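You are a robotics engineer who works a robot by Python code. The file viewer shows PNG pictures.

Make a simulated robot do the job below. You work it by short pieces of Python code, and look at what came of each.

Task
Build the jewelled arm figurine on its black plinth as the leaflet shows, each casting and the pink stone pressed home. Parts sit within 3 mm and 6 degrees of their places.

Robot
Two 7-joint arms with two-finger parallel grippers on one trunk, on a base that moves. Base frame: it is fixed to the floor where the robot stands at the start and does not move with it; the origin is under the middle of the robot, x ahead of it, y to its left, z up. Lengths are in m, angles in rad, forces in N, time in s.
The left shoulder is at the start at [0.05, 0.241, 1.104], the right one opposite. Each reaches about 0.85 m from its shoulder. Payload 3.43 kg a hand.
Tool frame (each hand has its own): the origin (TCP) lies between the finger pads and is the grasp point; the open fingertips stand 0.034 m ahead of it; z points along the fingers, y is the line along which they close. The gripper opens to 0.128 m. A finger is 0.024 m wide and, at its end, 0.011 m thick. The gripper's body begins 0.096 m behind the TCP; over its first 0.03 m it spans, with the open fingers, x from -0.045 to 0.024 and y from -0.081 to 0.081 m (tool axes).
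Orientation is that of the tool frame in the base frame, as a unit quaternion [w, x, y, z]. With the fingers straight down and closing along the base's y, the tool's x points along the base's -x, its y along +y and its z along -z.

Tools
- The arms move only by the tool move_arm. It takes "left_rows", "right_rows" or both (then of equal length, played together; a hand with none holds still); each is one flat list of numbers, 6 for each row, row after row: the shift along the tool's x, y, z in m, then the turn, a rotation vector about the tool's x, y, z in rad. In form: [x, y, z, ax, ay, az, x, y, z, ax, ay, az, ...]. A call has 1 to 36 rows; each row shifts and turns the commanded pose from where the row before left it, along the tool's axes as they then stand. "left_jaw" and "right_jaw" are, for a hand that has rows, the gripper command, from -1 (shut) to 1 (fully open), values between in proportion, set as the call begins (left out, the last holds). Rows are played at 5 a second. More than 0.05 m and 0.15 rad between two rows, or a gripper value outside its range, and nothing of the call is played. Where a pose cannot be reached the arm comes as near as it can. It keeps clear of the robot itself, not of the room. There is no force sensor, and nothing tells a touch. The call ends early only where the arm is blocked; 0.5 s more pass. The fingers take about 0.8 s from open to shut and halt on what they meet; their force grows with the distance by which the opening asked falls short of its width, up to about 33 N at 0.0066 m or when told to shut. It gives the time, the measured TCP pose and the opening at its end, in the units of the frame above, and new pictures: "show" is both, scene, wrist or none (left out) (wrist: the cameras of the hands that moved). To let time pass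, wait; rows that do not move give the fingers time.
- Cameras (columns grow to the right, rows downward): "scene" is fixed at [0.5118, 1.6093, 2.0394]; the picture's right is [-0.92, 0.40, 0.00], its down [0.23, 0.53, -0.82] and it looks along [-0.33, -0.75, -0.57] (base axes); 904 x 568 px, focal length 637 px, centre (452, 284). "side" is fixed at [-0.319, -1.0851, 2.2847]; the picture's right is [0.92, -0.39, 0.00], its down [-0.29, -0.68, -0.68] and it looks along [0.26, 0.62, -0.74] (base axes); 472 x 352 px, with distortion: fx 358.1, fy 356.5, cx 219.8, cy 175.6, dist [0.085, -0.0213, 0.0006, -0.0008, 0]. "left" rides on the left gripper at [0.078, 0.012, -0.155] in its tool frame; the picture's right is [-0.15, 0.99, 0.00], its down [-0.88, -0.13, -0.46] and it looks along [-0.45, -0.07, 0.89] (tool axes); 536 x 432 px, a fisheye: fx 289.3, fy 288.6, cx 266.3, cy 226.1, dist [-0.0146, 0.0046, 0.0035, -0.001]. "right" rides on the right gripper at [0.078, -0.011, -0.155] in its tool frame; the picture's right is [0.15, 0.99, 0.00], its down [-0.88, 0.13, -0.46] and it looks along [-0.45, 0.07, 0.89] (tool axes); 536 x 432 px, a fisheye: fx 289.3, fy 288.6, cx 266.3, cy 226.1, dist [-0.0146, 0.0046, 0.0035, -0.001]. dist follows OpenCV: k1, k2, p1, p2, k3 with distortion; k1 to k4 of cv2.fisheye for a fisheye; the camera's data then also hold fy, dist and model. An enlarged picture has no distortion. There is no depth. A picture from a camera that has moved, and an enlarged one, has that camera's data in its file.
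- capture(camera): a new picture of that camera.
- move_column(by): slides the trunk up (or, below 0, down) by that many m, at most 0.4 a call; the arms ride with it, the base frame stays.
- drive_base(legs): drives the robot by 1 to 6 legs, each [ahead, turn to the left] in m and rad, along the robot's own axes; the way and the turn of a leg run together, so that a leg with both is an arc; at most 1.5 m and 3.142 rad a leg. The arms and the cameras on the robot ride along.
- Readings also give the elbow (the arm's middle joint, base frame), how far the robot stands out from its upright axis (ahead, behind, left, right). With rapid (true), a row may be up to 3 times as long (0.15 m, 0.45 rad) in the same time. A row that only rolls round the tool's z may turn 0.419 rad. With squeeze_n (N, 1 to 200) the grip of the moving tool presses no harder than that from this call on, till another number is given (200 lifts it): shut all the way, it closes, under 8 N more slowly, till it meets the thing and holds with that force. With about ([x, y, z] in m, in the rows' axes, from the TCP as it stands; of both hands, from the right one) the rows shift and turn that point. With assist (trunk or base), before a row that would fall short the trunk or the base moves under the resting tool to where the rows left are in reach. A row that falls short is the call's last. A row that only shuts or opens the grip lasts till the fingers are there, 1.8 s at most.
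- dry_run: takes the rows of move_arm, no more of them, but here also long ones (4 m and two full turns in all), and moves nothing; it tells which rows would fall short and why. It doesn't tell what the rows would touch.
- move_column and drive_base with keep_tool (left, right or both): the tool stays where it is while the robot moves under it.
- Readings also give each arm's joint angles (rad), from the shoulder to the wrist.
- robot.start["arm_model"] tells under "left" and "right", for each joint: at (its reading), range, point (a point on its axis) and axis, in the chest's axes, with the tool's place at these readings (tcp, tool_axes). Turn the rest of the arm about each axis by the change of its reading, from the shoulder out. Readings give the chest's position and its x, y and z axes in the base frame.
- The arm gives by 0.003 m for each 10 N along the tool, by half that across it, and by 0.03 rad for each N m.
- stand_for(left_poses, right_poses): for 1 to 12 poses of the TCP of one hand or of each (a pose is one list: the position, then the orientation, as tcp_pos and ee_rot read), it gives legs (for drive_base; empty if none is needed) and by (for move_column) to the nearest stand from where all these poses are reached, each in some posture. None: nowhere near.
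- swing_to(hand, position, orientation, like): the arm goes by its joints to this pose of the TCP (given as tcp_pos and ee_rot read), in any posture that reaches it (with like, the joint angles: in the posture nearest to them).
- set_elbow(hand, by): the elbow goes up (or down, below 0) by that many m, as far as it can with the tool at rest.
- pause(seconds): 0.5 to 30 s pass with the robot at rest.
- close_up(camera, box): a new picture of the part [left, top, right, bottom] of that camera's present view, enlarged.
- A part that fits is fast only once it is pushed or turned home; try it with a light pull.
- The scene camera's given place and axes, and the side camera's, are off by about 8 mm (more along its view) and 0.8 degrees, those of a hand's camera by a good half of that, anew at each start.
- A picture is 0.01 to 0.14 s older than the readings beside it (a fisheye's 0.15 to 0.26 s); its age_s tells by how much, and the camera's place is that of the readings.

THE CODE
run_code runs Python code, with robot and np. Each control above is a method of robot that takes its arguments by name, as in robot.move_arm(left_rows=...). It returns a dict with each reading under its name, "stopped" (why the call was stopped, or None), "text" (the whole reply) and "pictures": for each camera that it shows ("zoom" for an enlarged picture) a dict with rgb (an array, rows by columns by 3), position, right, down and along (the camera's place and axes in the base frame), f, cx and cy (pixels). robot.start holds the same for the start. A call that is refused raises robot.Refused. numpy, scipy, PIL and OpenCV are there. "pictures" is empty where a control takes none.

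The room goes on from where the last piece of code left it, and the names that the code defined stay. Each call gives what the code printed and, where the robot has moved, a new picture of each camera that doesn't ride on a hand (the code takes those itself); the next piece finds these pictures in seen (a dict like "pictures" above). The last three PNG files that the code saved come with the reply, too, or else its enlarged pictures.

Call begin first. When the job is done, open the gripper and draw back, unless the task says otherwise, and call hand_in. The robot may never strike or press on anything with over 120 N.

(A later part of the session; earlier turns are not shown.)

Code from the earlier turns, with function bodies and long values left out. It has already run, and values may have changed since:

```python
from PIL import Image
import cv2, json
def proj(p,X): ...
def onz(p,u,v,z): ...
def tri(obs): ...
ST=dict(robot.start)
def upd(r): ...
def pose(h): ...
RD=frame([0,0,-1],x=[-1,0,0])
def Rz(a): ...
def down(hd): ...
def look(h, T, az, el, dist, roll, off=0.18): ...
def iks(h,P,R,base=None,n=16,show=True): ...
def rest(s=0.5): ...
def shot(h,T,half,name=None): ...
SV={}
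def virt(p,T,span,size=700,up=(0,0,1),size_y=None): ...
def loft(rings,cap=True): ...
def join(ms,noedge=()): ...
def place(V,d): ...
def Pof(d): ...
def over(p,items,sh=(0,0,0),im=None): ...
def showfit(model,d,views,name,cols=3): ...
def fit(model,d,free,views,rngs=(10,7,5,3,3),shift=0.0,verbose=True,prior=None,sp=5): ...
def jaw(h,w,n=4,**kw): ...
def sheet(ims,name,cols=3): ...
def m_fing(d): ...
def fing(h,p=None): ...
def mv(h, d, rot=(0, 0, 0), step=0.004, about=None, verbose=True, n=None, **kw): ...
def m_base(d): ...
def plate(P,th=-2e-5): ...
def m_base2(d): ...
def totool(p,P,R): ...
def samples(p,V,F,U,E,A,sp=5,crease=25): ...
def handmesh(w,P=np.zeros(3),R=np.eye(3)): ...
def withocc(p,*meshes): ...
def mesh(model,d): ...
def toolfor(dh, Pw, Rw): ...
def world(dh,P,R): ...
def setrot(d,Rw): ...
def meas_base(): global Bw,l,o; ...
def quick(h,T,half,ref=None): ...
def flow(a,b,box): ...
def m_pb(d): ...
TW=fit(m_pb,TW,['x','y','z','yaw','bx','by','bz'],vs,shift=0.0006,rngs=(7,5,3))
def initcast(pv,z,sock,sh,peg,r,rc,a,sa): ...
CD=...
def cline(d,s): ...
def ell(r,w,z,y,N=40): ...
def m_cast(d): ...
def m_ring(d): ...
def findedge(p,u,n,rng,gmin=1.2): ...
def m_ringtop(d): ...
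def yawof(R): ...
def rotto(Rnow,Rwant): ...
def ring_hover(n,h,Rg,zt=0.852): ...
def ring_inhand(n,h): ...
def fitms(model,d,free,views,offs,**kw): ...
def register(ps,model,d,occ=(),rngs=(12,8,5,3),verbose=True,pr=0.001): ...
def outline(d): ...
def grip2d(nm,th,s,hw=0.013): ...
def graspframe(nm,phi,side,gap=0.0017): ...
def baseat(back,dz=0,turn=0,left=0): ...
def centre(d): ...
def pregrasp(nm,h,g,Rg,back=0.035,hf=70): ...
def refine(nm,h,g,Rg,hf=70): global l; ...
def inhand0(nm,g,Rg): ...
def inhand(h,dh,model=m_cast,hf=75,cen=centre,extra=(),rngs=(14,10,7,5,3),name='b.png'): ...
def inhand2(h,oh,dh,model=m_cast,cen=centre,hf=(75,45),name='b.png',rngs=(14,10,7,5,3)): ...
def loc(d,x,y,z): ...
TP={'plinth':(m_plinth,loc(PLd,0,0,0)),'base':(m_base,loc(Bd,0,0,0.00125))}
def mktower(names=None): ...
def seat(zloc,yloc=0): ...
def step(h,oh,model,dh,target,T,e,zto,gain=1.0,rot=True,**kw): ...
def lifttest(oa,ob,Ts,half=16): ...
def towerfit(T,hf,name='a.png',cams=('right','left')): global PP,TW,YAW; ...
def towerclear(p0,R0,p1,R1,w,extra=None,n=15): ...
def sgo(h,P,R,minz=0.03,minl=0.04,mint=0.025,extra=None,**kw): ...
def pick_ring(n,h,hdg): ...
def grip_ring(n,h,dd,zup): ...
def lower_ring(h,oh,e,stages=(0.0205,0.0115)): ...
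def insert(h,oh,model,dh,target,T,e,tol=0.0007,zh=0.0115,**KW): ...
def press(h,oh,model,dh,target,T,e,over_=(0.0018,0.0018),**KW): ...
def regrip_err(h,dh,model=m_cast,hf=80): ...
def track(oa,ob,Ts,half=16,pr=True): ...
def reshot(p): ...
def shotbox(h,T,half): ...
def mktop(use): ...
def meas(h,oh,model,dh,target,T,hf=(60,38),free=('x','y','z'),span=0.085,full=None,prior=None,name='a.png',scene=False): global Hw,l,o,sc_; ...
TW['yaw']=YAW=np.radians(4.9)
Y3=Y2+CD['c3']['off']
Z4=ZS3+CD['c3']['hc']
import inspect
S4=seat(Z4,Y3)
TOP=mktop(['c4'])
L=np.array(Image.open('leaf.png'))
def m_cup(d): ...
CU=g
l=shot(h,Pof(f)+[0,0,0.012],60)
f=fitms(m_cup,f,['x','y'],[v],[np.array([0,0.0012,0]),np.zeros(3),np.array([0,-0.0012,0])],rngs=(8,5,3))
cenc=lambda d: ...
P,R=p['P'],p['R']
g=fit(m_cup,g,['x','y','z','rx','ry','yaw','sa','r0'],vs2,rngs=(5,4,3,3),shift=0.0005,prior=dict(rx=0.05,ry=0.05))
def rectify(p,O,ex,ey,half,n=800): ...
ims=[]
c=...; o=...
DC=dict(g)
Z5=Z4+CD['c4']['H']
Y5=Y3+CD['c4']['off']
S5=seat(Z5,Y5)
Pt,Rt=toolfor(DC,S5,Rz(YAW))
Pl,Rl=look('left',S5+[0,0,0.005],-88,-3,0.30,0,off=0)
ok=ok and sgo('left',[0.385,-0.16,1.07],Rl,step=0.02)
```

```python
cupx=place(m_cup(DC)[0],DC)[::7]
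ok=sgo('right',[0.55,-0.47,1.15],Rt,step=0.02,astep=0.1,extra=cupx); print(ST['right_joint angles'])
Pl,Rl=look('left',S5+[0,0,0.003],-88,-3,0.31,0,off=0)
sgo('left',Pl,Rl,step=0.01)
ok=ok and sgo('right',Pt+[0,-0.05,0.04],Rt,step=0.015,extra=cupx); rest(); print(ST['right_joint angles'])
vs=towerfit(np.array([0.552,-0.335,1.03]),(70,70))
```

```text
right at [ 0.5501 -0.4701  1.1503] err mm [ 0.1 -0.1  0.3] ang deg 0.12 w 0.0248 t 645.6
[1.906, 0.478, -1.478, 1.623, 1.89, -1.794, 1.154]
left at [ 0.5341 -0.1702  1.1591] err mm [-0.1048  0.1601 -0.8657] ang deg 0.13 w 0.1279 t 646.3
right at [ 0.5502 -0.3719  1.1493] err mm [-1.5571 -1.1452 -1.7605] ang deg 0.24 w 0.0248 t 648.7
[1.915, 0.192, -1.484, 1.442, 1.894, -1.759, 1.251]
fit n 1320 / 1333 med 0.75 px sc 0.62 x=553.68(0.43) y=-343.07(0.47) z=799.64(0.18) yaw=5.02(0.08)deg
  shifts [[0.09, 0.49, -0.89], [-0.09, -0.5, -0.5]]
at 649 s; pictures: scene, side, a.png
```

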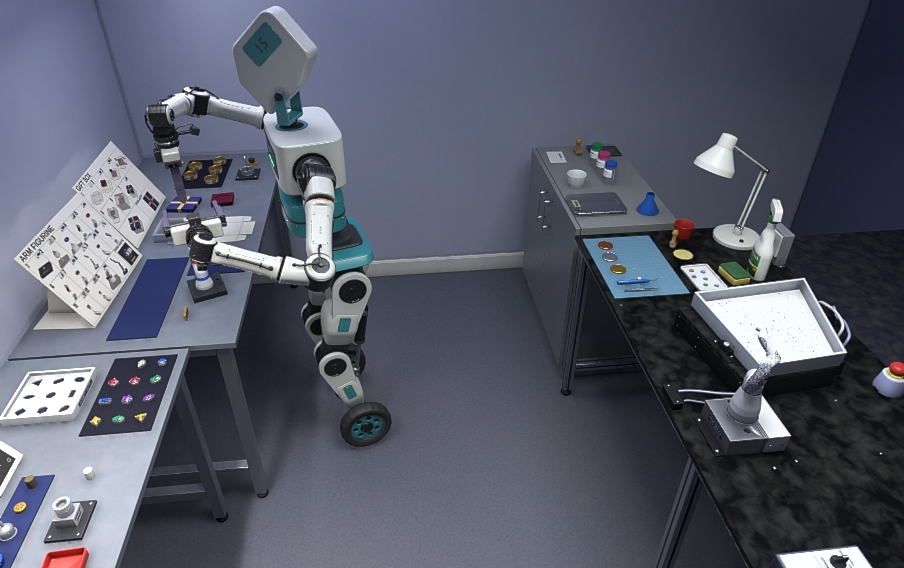

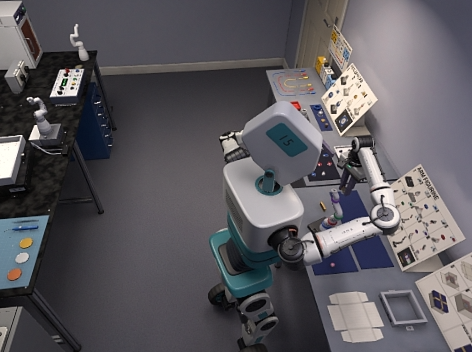

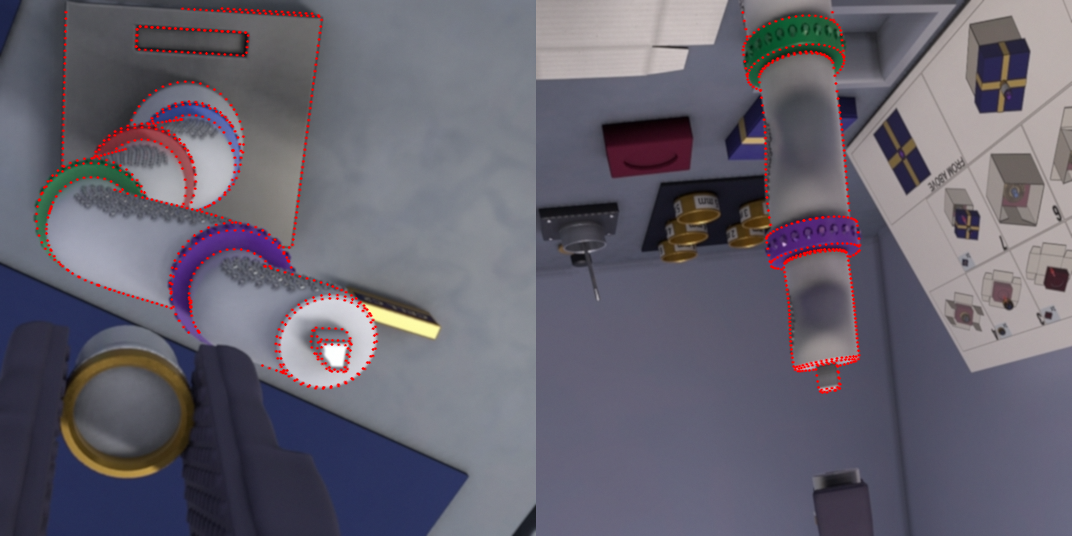

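```python
S5=seat(Z5,Y5); Pt,Rt=toolfor(DC,S5,Rz(YAW))
P,R=pose('right'); mv('right',Pt+[0,0,0.032]-P,rot=rotto(R,Rt),step=0.008); rest()
P,R=pose('right'); mv('right',Pt+[0,0,0.022]-P,rot=rotto(R,Rt),step=0.004); rest()
T=S5+[0,0,0.006]; KW=dict(hf=(52,36),free=('x','y','z'),span=0.075)
e=meas('right','left',m_cup,DC,S5,T,**KW)
```

```text
right moved [ 2.1 50.4 -6.3] to [ 0.5525 -0.3216  1.1432] w 0.0248  t 651.1
right moved [ 0.8 -0.9 -9. ] to [ 0.5531 -0.3221  1.1343] w 0.0248  t 652.4
  reg right [ 0.35  0.19 -0.83] sc 0.54
  reg left [ 0.23 -0.59 -0.89] sc 0.64
fit n 464 / 497 med 0.59 px sc 0.50 x=552.07(0.04) y=-321.52(0.03) z=1096.27(0.05)
offset mm [ 0.31 -0.36 25.3 ] tilt [0.11 0.08] yaw err -0.23 tcp [ 0.5528 -0.3217  1.1345]
at 653 s; pictures: scene, side, a.png
```

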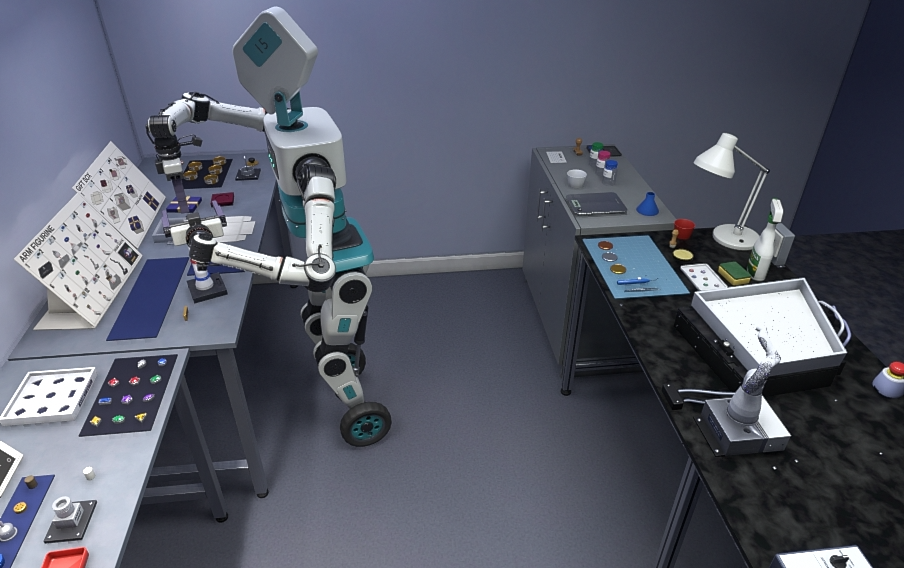

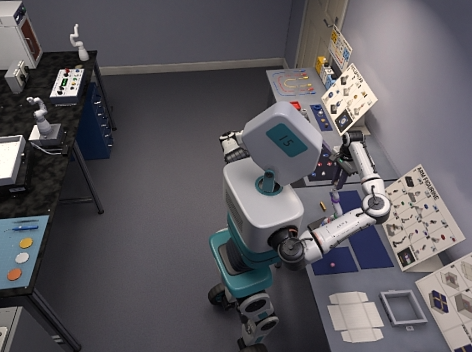

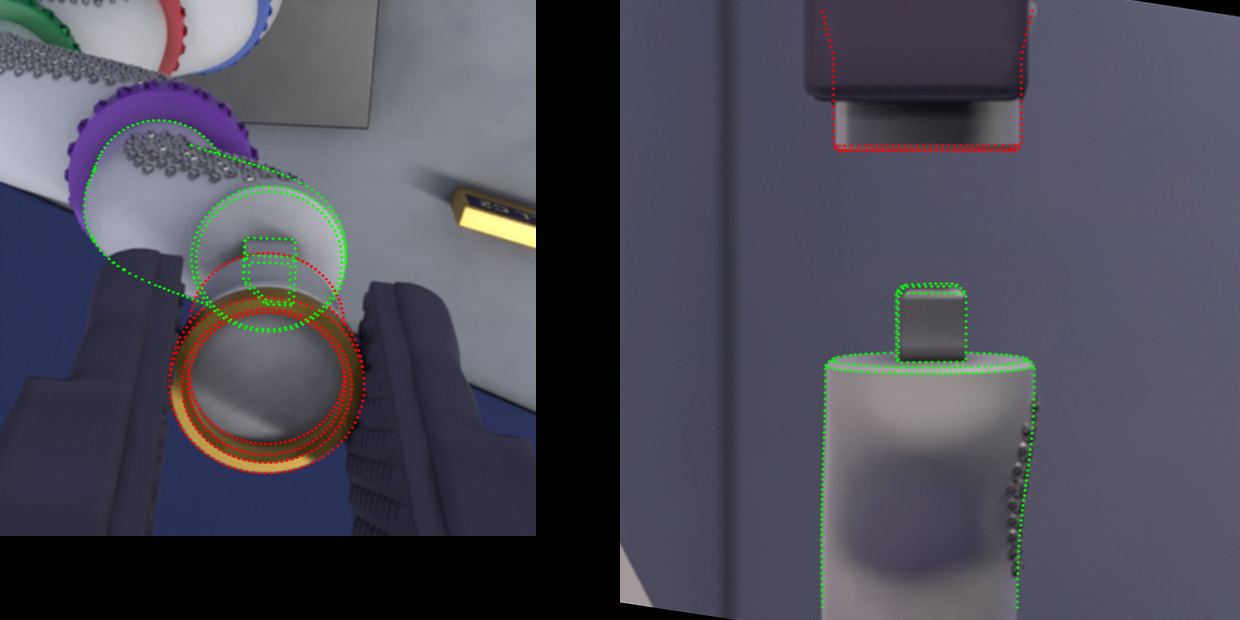

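```python
e=insert('right','left',m_cup,DC,S5,T,e,**KW)
```

```text
right moved [ -0.4   1.6 -12.8] to [ 0.5527 -0.3207  1.1218] w 0.0248  t 654.6
  reg right [-0.1   0.06 -0.69] sc 0.63
  reg left [-0.12 -0.78 -0.91] sc 0.69
fit n 399 / 473 med 0.70 px sc 0.45 x=553.47(0.06) y=-320.40(0.03) z=1080.59(0.12)
offset mm [1.71 0.77 9.63] tilt [-0.    0.11] yaw err 0.17 tcp [ 0.5526 -0.3207  1.1215]
right moved [0.  0.  1.3] to [ 0.5525 -0.3206  1.1232] w 0.0248  t 655.5
  reg right [ 0.29  0.8  -0.39] sc 0.61
  reg left [ 0.08 -0.79 -0.85] sc 0.70
fit n 452 / 478 med 0.64 px sc 0.50 x=551.72(0.04) y=-321.37(0.03) z=1084.45(0.06)
offset mm [-0.04 -0.21 13.49] tilt [-0.03  0.07] yaw err 0.21 tcp [ 0.5525 -0.3208  1.1231]
right moved [-2.1 -0.4 -7. ] to [ 0.5505 -0.3211  1.1162] w 0.0248  t 657.3
  reg right [-0.52  0.9  -0.63] sc 0.59
  reg left [ 0.27 -0.71 -1.03] sc 0.70
fit n 325 / 480 med 1.33 px sc 0.22 x=550.39(0.06) y=-320.65(0.04) z=1077.74(0.07)
offset mm [-1.36  0.51  6.78] tilt [0.1  0.07] yaw err 0.16 tcp [ 0.5516 -0.3208  1.1156]
at 658 s; pictures: scene, side, a.png
```

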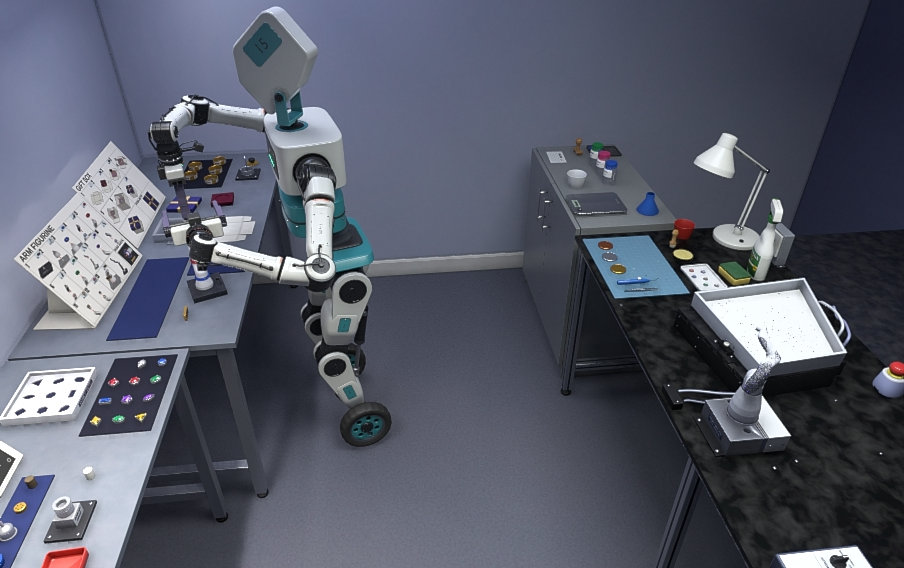

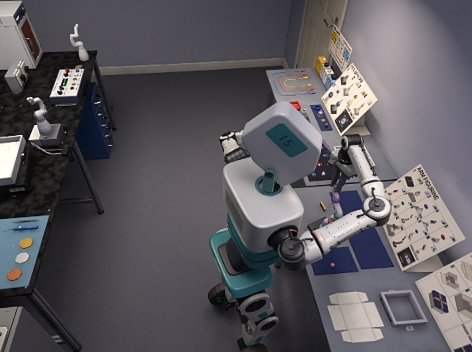

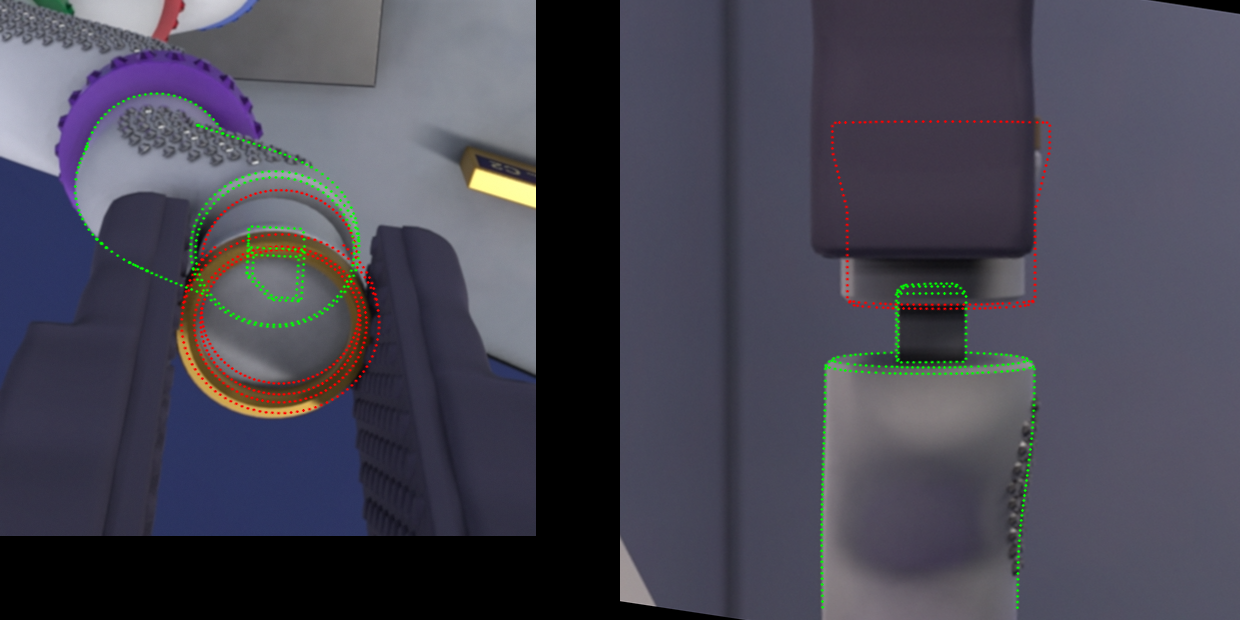

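```python
def meas2(h,oh,model,dh,target,T,hf=(52,36),span=0.075,name='a.png',free=('x','y','z'),**k):
    global o,l,Hw
    l=shot(h,T,hf[0]); o=shot(oh,T,hf[1])
    Hw=world(dh,l['P'],l['R']); hm=handmesh(ST[h+'_width']+0.001,l['P'],l['R']); pm=mesh(model,Hw); tm=mesh(TOP,TW); om=handmesh(ST[oh+'_width']+0.001,o['P'],o['R'])
    l,=register([l],TOP,TW,[pm,hm],verbose=False); o,=register([o],TOP,TW,[pm,hm,om],verbose=False); vs=[withocc(l,hm,tm),withocc(o,hm,tm,om)]
    st=[np.array([a,b,c])*0.001 for a,b,c in [(0,0,1.5),(1,0,1.5),(-1,0,1.5),(0,1,1.5),(0,-1,1.5),(0,0,0),(0,0,3),(1,-1,2),(1,1,2),(-1,1,1),(-1,-1,1)]]
    Hw=fitms(model,Hw,list(free),vs,st,rngs=(8,5,3,3),prior=dict(rx=0.02,ry=0.02,yaw=0.02))
    e=Pof(Hw)-target; print('offset mm',(e*1000).round(2),'sc %.2f'%Hw['_score'],'tilt',np.degrees([Hw['rx'],Hw['ry']]).round(2),'tcp',l['P'])
    sheet([over(p,[(model,Hw),(TOP,TW)]) for p in (l,virt(o,T,span,620))],name)
    return e
e=meas2('right','left',m_cup,DC,S5,T)
ofree=shotbox('left',T+[0,0,-0.012],36)
mv('right',[0,0,-0.003],step=0.001); rest(); e=meas2('right','left',m_cup,DC,S5,T)
```

```text
offset mm [-0.27 -0.22  6.68] sc 0.46 tilt [0.1  0.07] tcp [ 0.5516 -0.3208  1.1156]
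right moved [ 0.4  0.6 -3.5] to [ 0.5511 -0.3205  1.1124] w 0.0248  t 659.0
offset mm [-0.29 -0.12  2.28] sc 0.55 tilt [0.08 0.14] tcp [ 0.5512 -0.3203  1.1123]
at 659 s; pictures: scene, side, a.png
```

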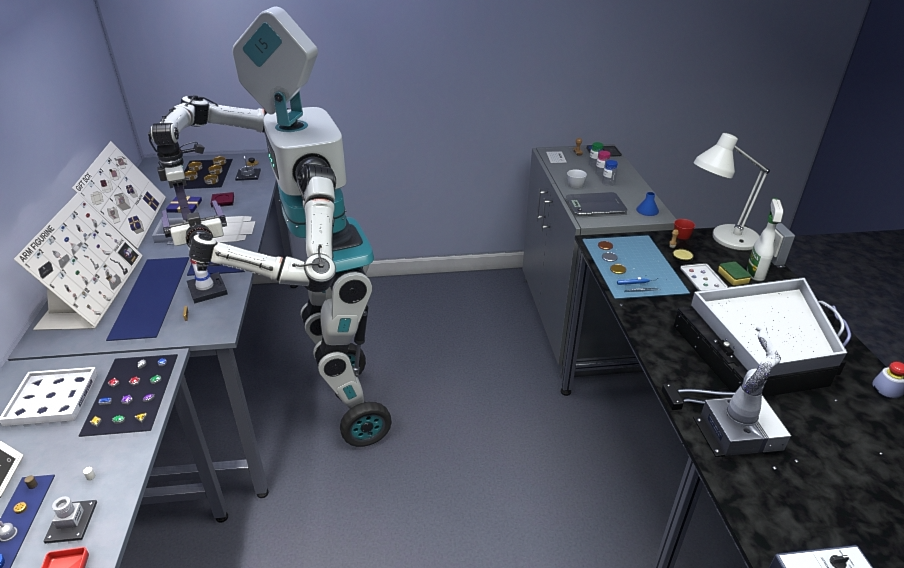

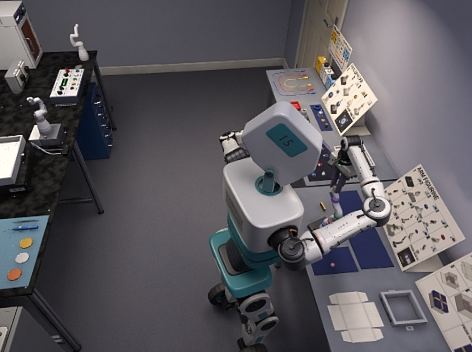

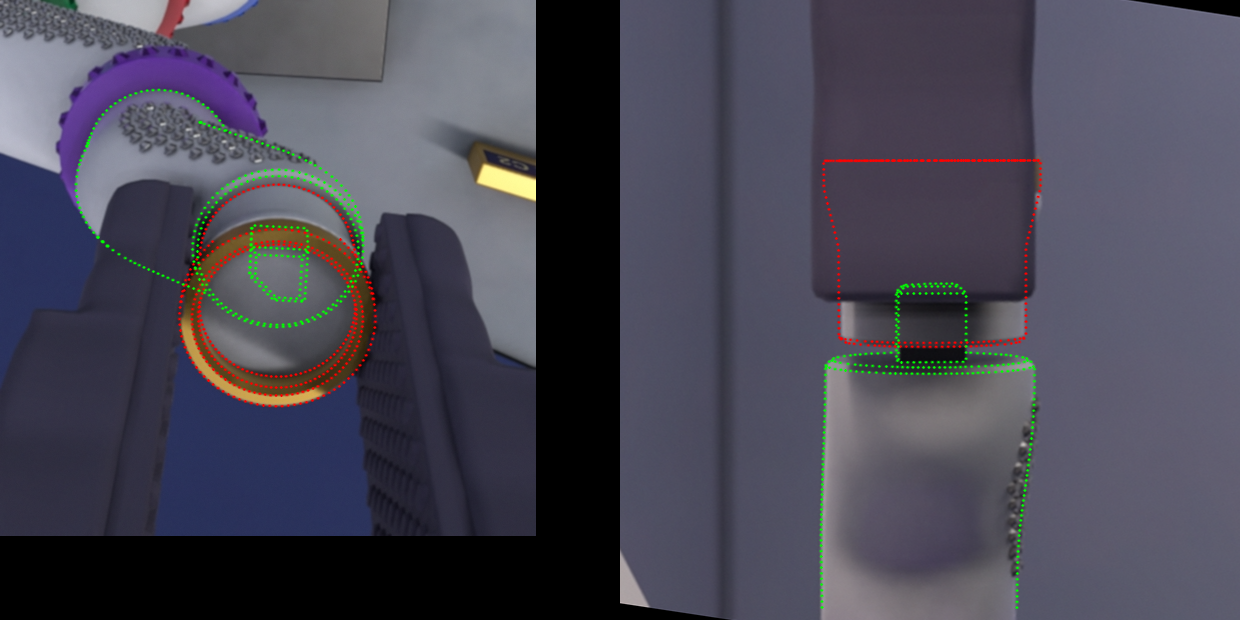

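```python
TS={'part':S5+[0.008,0.008,0.004],'below':S5+[-0.011,0.0,-0.014],'ring':S4+[0,0.016,-0.004]}
ofree=shotbox('left',T+[0,0,-0.02],42); z0=e[2]; tot=0
for dz in (0.0026,0.002,0.002,0.0015):
    mv('right',[0,0,-dz],step=0.001); tot+=dz; rest(); e=meas2('right','left',m_cup,DC,S5,T); track(ofree,reshot(ofree),{k:TS[k] for k in('below','ring')},half=12)
ov=tot-(z0-e[2]); print('overtravel',ov)
```

```text
right moved [ 0.8 -1.4 -2.2] to [ 0.552  -0.3215  1.1103] w 0.0248  t 660.2
offset mm [ 0.21  0.34 -0.26] sc 0.53 tilt [ 0.56 -0.1 ] tcp [ 0.5518 -0.3206  1.1106]
   below side 0.18 up -0.02 (0.98); ring side 0.18 up 0.07 (0.97)
right moved [-0.3  2.1 -0.4] to [ 0.5518 -0.3194  1.11  ] w 0.0248  t 661.5
offset mm [-0.98  1.38 -0.77] sc 0.29 tilt [ 0.59 -0.1 ] tcp [ 0.5515 -0.3192  1.1104]
   below side -0.00 up -0.28 (0.95); ring side -0.02 up -0.25 (0.98)
right moved [-0.1  0.1  0. ] to [ 0.5516 -0.3193  1.11  ] w 0.0248  t 662.8
offset mm [-0.24  1.04 -0.76] sc 0.57 tilt [ 0.6  -0.21] tcp [ 0.5513 -0.3191  1.1093]
   below side -0.15 up -0.40 (0.96); ring side -0.20 up -0.41 (0.94)
right moved [-0.1  0.   0. ] to [ 0.5515 -0.3193  1.11  ] w 0.0249  t 663.8
offset mm [-0.23  1.01 -0.75] sc 0.57 tilt [ 0.52 -0.3 ] tcp [ 0.5512 -0.319   1.1092]
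   below side -0.36 up -0.61 (0.96); ring side -0.40 up -0.56 (0.95)
overtravel 0.005068134691171847
at 664 s; pictures: scene, side, a.png
```

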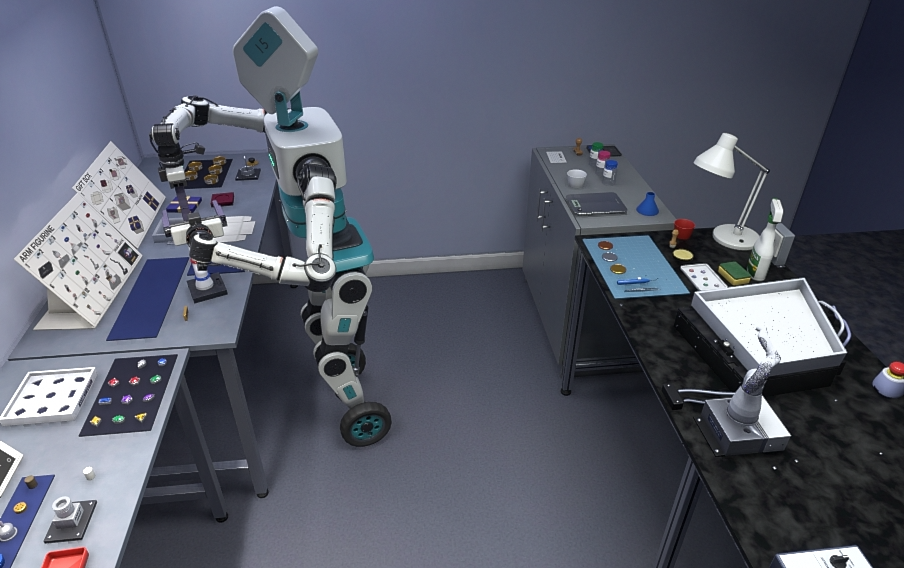

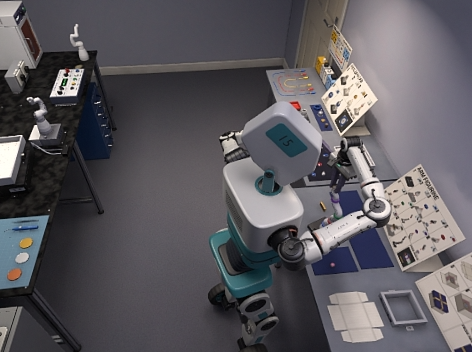

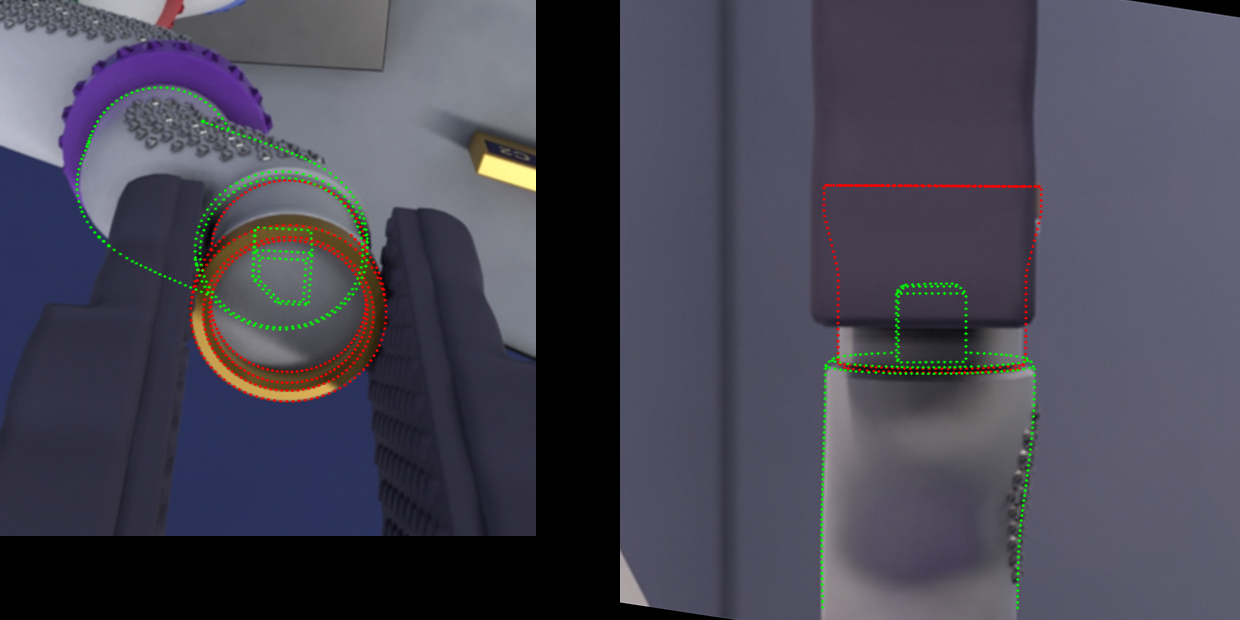

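```python
oa=reshot(ofree); TS['finger']=S5+[0.012,0.02,0.007]; TT={k:TS[k] for k in('finger','below','ring')}
ims=[virt(oa,T,0.05,450)['rgb']]
for dz in (0.002,0.002,0.001,0.001,0.001):
    mv('right',[0,0,dz],step=0.001); rest(); ob=reshot(ofree); t_=track(oa,ob,TT,half=12); ims.append(virt(ob,T,0.05,450)['rgb'])
    if t_['finger'][1]-t_['below'][1]>0.9: break
track(ofree,ob,{k:TS[k] for k in('below','ring')},half=12)
sheet(ims,'a.png')
```

```text
right moved [ 0.1 -0.1  0.1] to [ 0.5516 -0.3193  1.11  ] w 0.0249  t 665.1
   finger side 0.29 up 0.02 (0.99); below side 0.34 up 0.01 (0.96); ring side 0.33 up 0.02 (0.96)
right moved [ 0.  -0.1  0. ] to [ 0.5516 -0.3193  1.11  ] w 0.0248  t 666.5
   finger side 0.43 up 0.17 (0.99); below side 0.48 up 0.17 (0.97); ring side 0.46 up 0.14 (0.98)
right moved [0.1 0.  0. ] to [ 0.5517 -0.3194  1.11  ] w 0.0248  t 667.7
   finger side 0.44 up 0.23 (0.99); below side 0.45 up 0.28 (0.98); ring side 0.44 up 0.26 (0.99)
right moved [ 0.  -0.1  0. ] to [ 0.5517 -0.3196  1.11  ] w 0.0248  t 668.5
   finger side 0.63 up 0.41 (0.99); below side 0.56 up 0.45 (0.98); ring side 0.56 up 0.41 (0.97)
right moved [0.4 0.4 0. ] to [ 0.5521 -0.3194  1.1101] w 0.0248  t 669.7
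   finger side 0.43 up 0.49 (1.00); below side 0.40 up 0.54 (0.96); ring side 0.44 up 0.53 (0.96)
   below side 0.03 up -0.06 (0.97); ring side 0.06 up -0.06 (0.97)
at 670 s; pictures: scene, side, a.png
```

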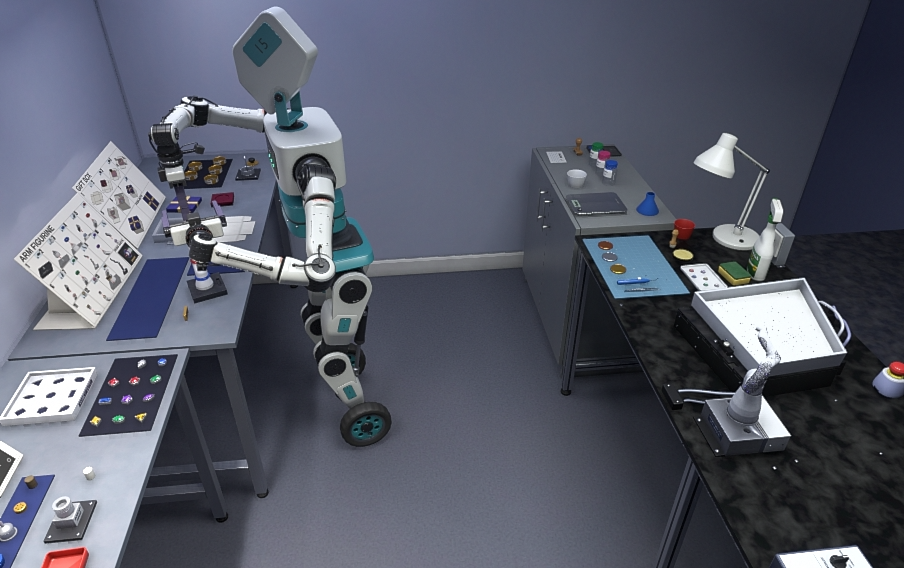

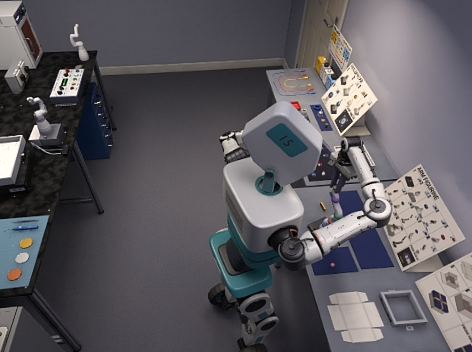

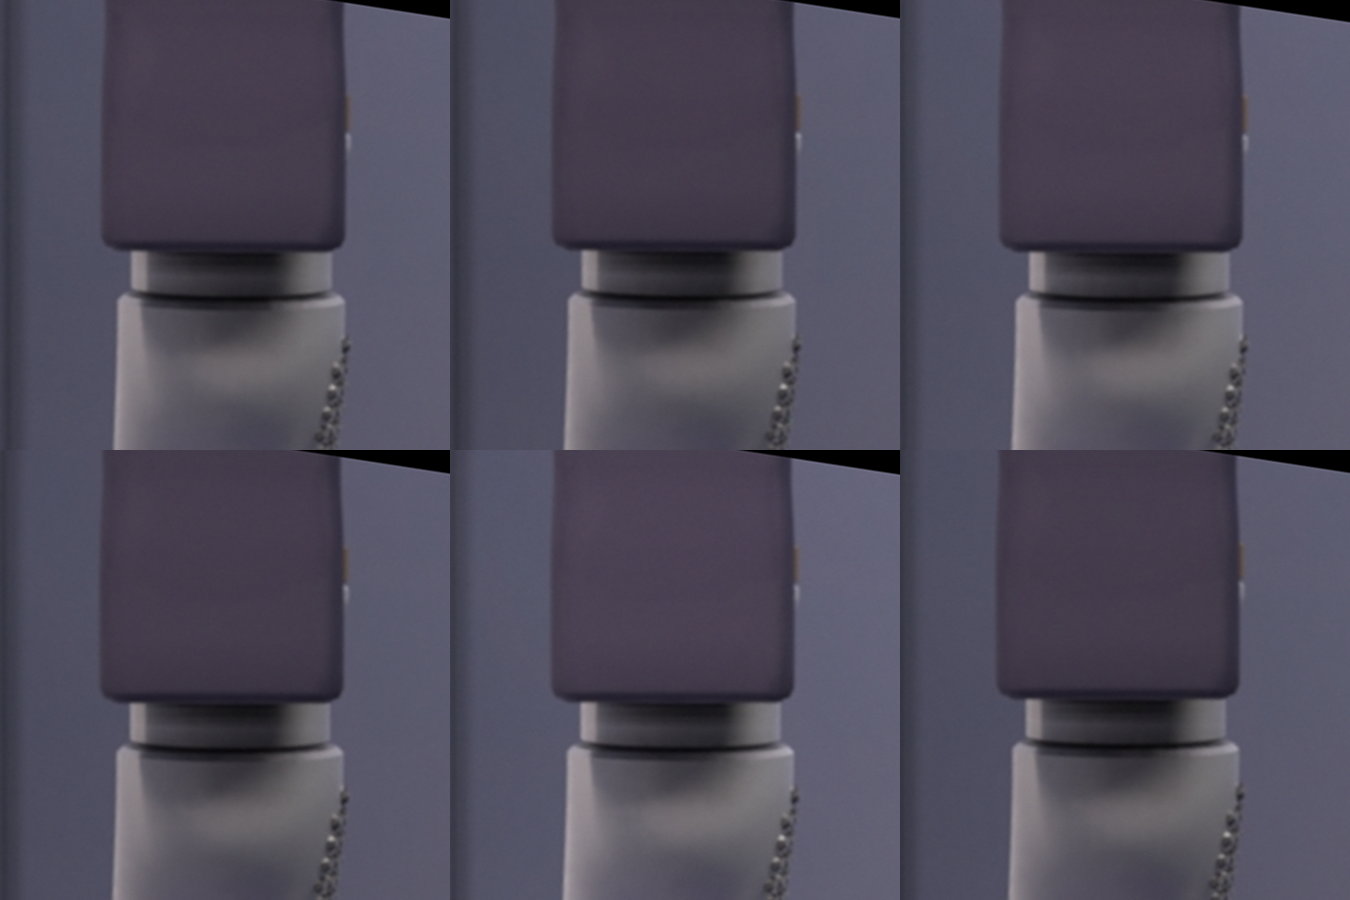

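```python
ims=[]; up_=0
for dz in (0.001,0.001):
    mv('right',[0,0,dz],step=0.001); up_+=dz; rest(); ob=reshot(ofree); t_=track(oa,ob,TT,half=12); ims.append(virt(ob,T,0.05,450)['rgb'])
    t2=track(ofree,ob,{k:TS[k] for k in('below','ring')},half=12)
    if t_['finger'][1]-t_['below'][1]>0.5 or t2['below'][1]>0.12: break
sheet(ims,'a.png')
```

```text
right moved [0. 0. 0.] to [ 0.5521 -0.3198  1.1101] w 0.0248  t 670.4
   finger side 0.30 up 0.55 (0.99); below side 0.29 up 0.63 (0.96); ring side 0.36 up 0.58 (0.97)
   below side -0.08 up 0.01 (0.97); ring side -0.03 up 0.04 (0.98)
right moved [-0.2 -0.1  0.5] to [ 0.5519 -0.3199  1.1106] w 0.0248  t 671.3
   finger side 0.09 up 0.68 (0.99); below side 0.09 up 0.77 (0.97); ring side 0.19 up 0.66 (0.96)
   below side -0.29 up 0.16 (0.94); ring side -0.18 up 0.13 (0.98)
at 672 s; pictures: scene, side, a.png
```

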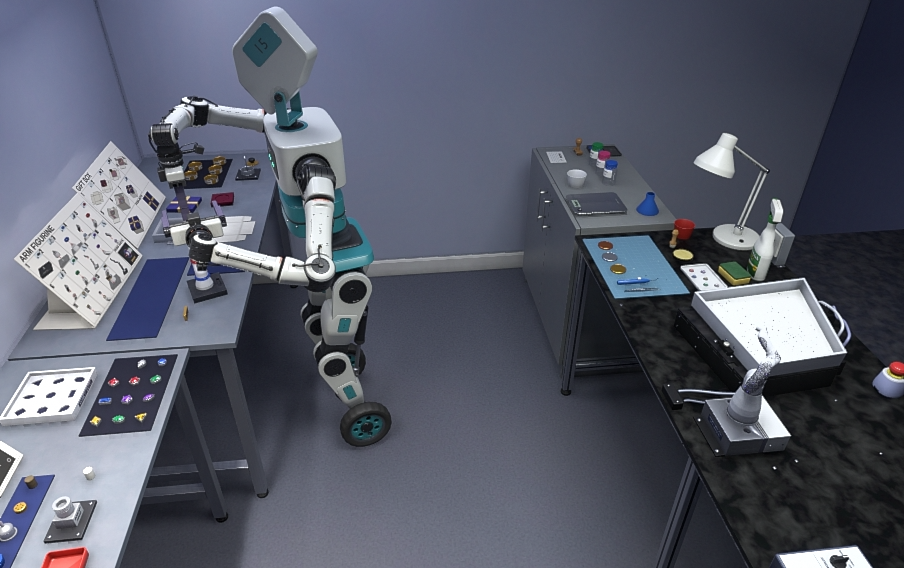

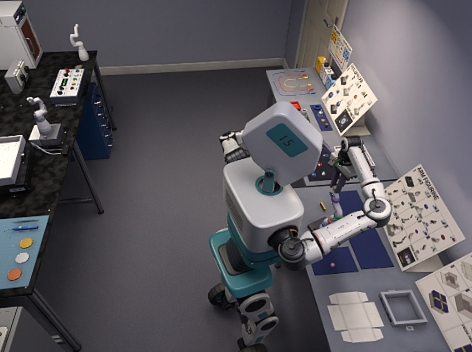

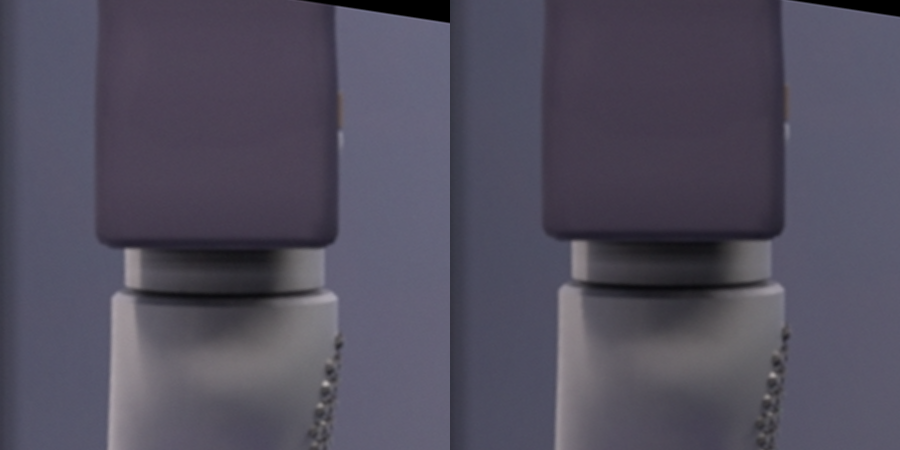

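```python
mv('right',[0,0,-0.007],step=0.001); rest(); track(ofree,reshot(ofree),{k:TS[k] for k in('below','ring')},half=12)
mv('right',[0,0,0.0035],step=0.001); rest(); track(ofree,reshot(ofree),{k:TS[k] for k in('below','ring')},half=12)
jaw('right',0.046,n=6)
mv('right',[0,0,0.012],step=0.003); mv('right',[0,0,0.028],step=0.008); rest()
track(ofree,reshot(ofree),{k:TS[k] for k in('below','ring')},half=12)
for k in('r0','sa'): CU[k]=DC[k]
TP['cup']=(m_cup,loc(dict(CU,sock=0),0,Y5,Z5)); TOWER=mktower(); TOP=mktop(['c4','cup'])
vs=towerfit(np.array([0.552,-0.325,1.06]),(60,50))
```

```text
right moved [-1.  -1.1 -1.6] to [ 0.551  -0.3211  1.109 ] w 0.0248  t 673.3
   below side -0.54 up -0.12 (0.95); ring side -0.49 up -0.04 (0.97)
right moved [0.4 0.4 0. ] to [ 0.5514 -0.3207  1.1091] w 0.0248  t 674.8
   below side -0.32 up -0.28 (0.97); ring side -0.27 up -0.29 (0.99)
jaw right 0.0458 None 677.1
right moved [-0.1  0.2 12.3] to [ 0.5511 -0.3205  1.1214] w 0.0458  t 678.4
right moved [ 0.4 -1.2 28.7] to [ 0.5515 -0.3217  1.1501] w 0.0458  t 679.6
   below side -0.37 up -0.03 (0.95); ring side -0.34 up -0.11 (0.93)
fit n 1598 / 1640 med 0.55 px sc 0.66 x=553.70(0.42) y=-342.84(0.46) z=799.61(0.18) yaw=4.88(0.07)deg
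  shifts [[0.43, 0.46, -0.73], [-0.43, -0.46, -0.96]]
at 680 s; pictures: scene, side, a.png
```

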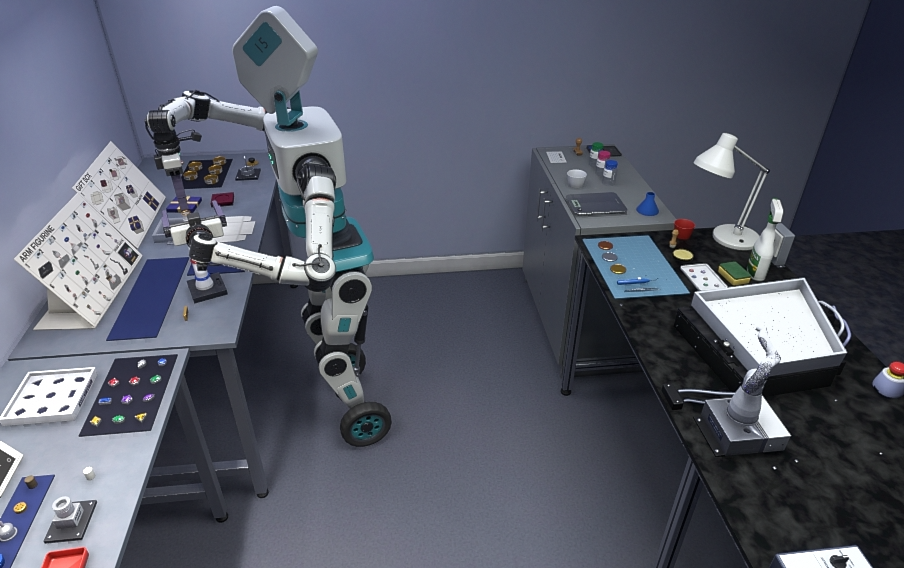

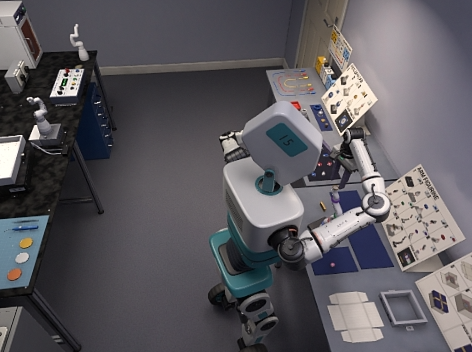

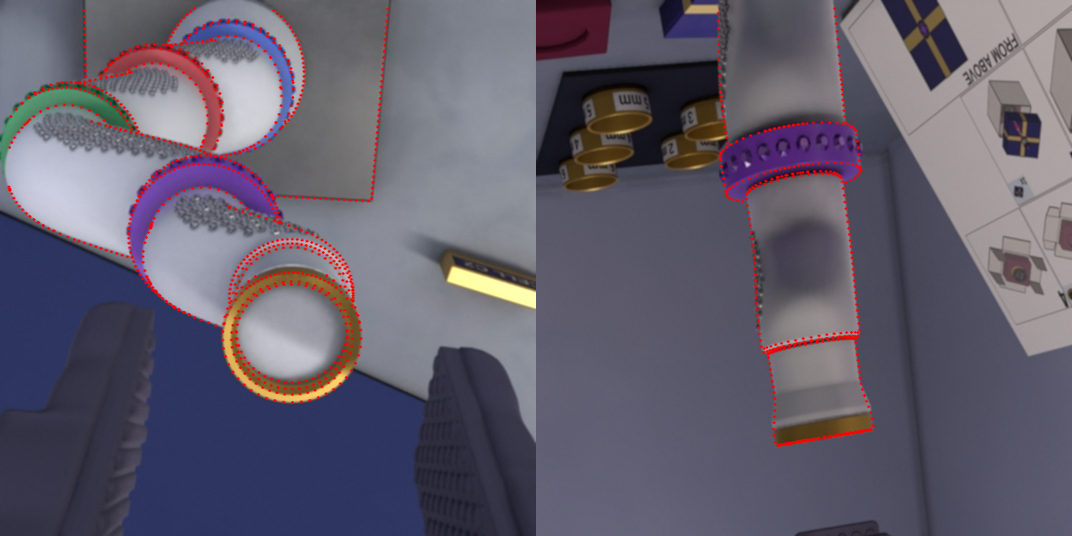

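```python
def crop(im,x,y,hw,s): return cv2.resize(im[y-hw:y+hw,x-hw:x+hw],None,fx=s,fy=s,interpolation=cv2.INTER_CUBIC)
sheet([crop(L,1711,1165,50,6),crop(L,752,993,50,6),crop(L,612,1170,50,6),crop(L,1364,1000,50,6),crop(SV['stone_t']['rgb'],275,287,100,3),crop(SV['stone_o']['rgb'],260,262,100,3)],'a.png')
```

```text
at 680 s; pictures: a.png
```

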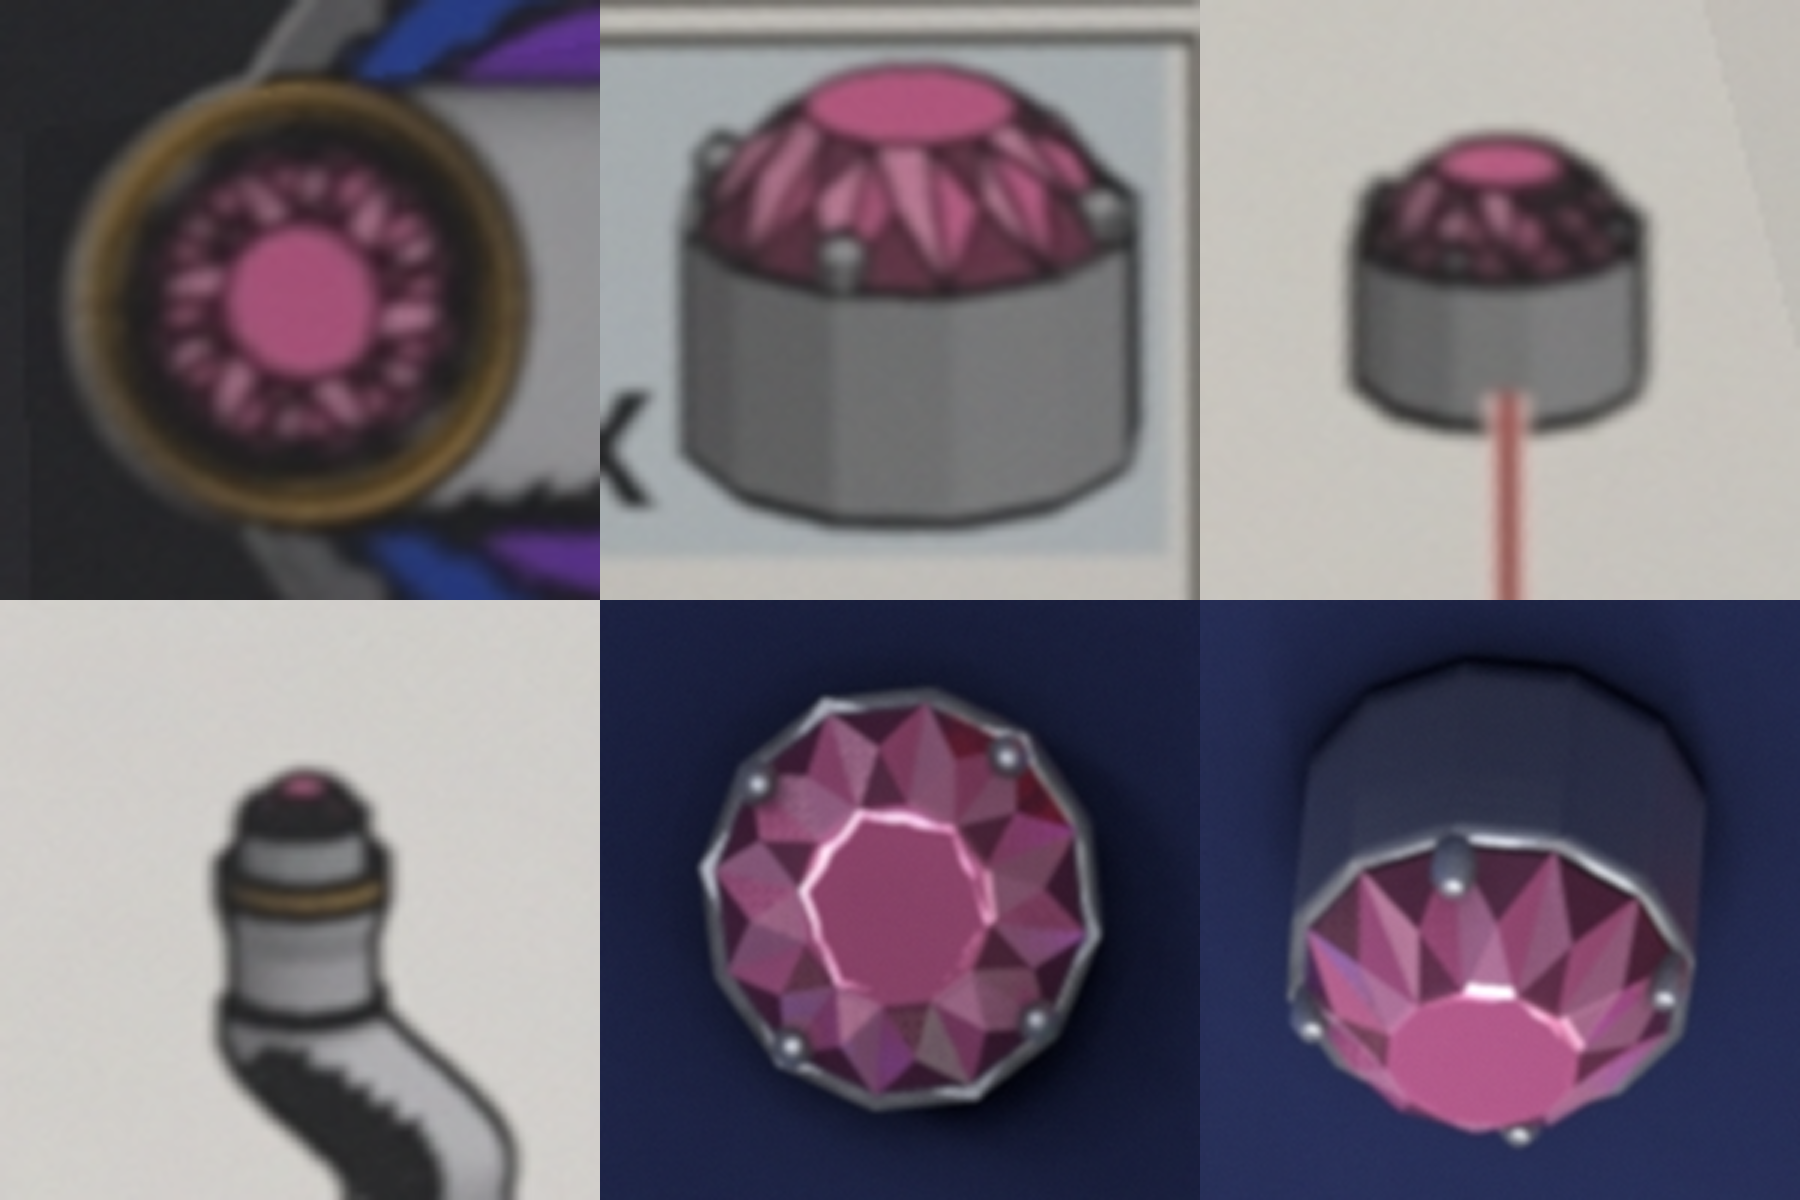

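```python
def poly(r,z,n=12,ph=0):
    a=np.arange(n)*2*np.pi/n+ph; return np.stack([r*np.cos(a),r*np.sin(a),np.full(n,z)],1)
def m_stone(d):
    R_,hs,H=d['R'],d['hs'],d['H']
    V,F=loft([poly(R_,0),poly(R_,hs)]); V2,F2=loft([poly(R_-0.0008,hs),poly(d['rm'],hs+0.58*(H-hs)),poly(d['rt'],H)])
    return join([(V,F),(V2,F2)],noedge=d.get('ne',[1]))
vs=[SV['stone_t'],SV['stone_o']]
# prongs
pt=[(600+157,600+183),(600+407,600+157),(600+437,600+420),(600+192,600+447)]
pr=[onz(vs[0],np.array([275-100+(u-600)/3,287-100+(v-600)/3]),0.7843+0.012) for u,v in pt]; pr=np.array(pr).reshape(4,3); c=pr.mean(0); print(c,np.degrees(np.arctan2(*(pr-c)[:,[1,0]].T)),np.linalg.norm(pr-c,axis=1))
SD=dict(x=c[0],y=c[1],z=0.7843,rx=0,ry=0,yaw=float(np.arctan2(*(pr-c)[0,[1,0]])),R=0.0102,hs=0.0105,H=0.016,rm=0.0075,rt=0.0046)
f=fit(m_stone,SD,['x','y'],vs,rngs=(14,10,7),shift=0.001)
f=fit(m_stone,f,['x','y','yaw','R','hs'],vs,rngs=(8,6,4,3),shift=0.001)
showfit(m_stone,f,vs,'a.png')
tb=tri(vs,[np.array([275-100+(900-600)/3,287-100+(905-600)/3]),np.array([260-100+(1484-1200)/3,262-100+(1063-600)/3])]); print(tb)
```

```text
Traceback (most recent call last):
  File "code143", line 10, in <module>
    pr=[onz(vs[0],np.array([275-100+(u-600)/3,287-100+(v-600)/3]),0.7843+0.012) for u,v in pt]; pr=np.array(pr).reshape(4,3); c=pr.mean(0); print(c,np.degrees(np.arctan2(*(pr-c)[:,[1,0]].T)),np.linalg.norm(pr-c,axis=1))
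        ~~~^^^^^^^^^^^^^^^^^^^^^^^^^^^^^^^^^^^^^^^^^^^^^^^^^^^^^^^^^^^^^^^^^^^^
TypeError: onz() missing 1 required positional argument: 'z'
at 680 s; pictures: none, as the robot has not moved
```

```python
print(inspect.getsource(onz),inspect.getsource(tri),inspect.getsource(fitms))
pr=[onz(vs[0],275-100+(u-600)/3,287-100+(v-600)/3,0.7843+0.012) for u,v in pt]; pr=np.array(pr).reshape(4,3); c=pr.mean(0); print(c,np.degrees(np.arctan2(*(pr-c)[:,[1,0]].T)),np.linalg.norm(pr-c,axis=1))
SD=dict(x=c[0],y=c[1],z=0.7843,rx=0,ry=0,yaw=float(np.arctan2(*(pr-c)[0,[1,0]])),R=0.0102,hs=0.0105,H=0.016,rm=0.0075,rt=0.0046)
f=fit(m_stone,SD,['x','y'],vs,rngs=(14,10,7),shift=0.001)
f=fit(m_stone,f,['x','y','yaw','R','hs'],vs,rngs=(8,6,4,3),shift=0.001)
showfit(m_stone,dict(f,ne=[]),vs,'a.png')
```

```text
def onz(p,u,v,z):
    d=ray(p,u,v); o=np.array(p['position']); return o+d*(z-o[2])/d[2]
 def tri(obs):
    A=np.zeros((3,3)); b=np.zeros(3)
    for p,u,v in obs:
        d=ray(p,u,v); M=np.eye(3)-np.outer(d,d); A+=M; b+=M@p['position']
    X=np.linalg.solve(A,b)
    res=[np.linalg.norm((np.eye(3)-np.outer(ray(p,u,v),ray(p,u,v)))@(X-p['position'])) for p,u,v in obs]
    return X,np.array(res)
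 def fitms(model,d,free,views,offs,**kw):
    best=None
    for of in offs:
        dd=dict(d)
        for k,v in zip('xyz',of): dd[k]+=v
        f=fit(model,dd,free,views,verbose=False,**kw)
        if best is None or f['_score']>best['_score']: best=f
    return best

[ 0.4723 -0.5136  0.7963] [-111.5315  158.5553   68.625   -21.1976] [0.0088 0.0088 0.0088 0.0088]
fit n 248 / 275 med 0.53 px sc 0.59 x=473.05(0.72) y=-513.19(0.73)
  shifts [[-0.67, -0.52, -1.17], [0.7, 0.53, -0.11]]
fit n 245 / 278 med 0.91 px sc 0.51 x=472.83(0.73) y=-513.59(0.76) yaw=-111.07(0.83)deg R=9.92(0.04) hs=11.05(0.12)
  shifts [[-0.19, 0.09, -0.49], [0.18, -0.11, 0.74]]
at 680 s; pictures: a.png
```

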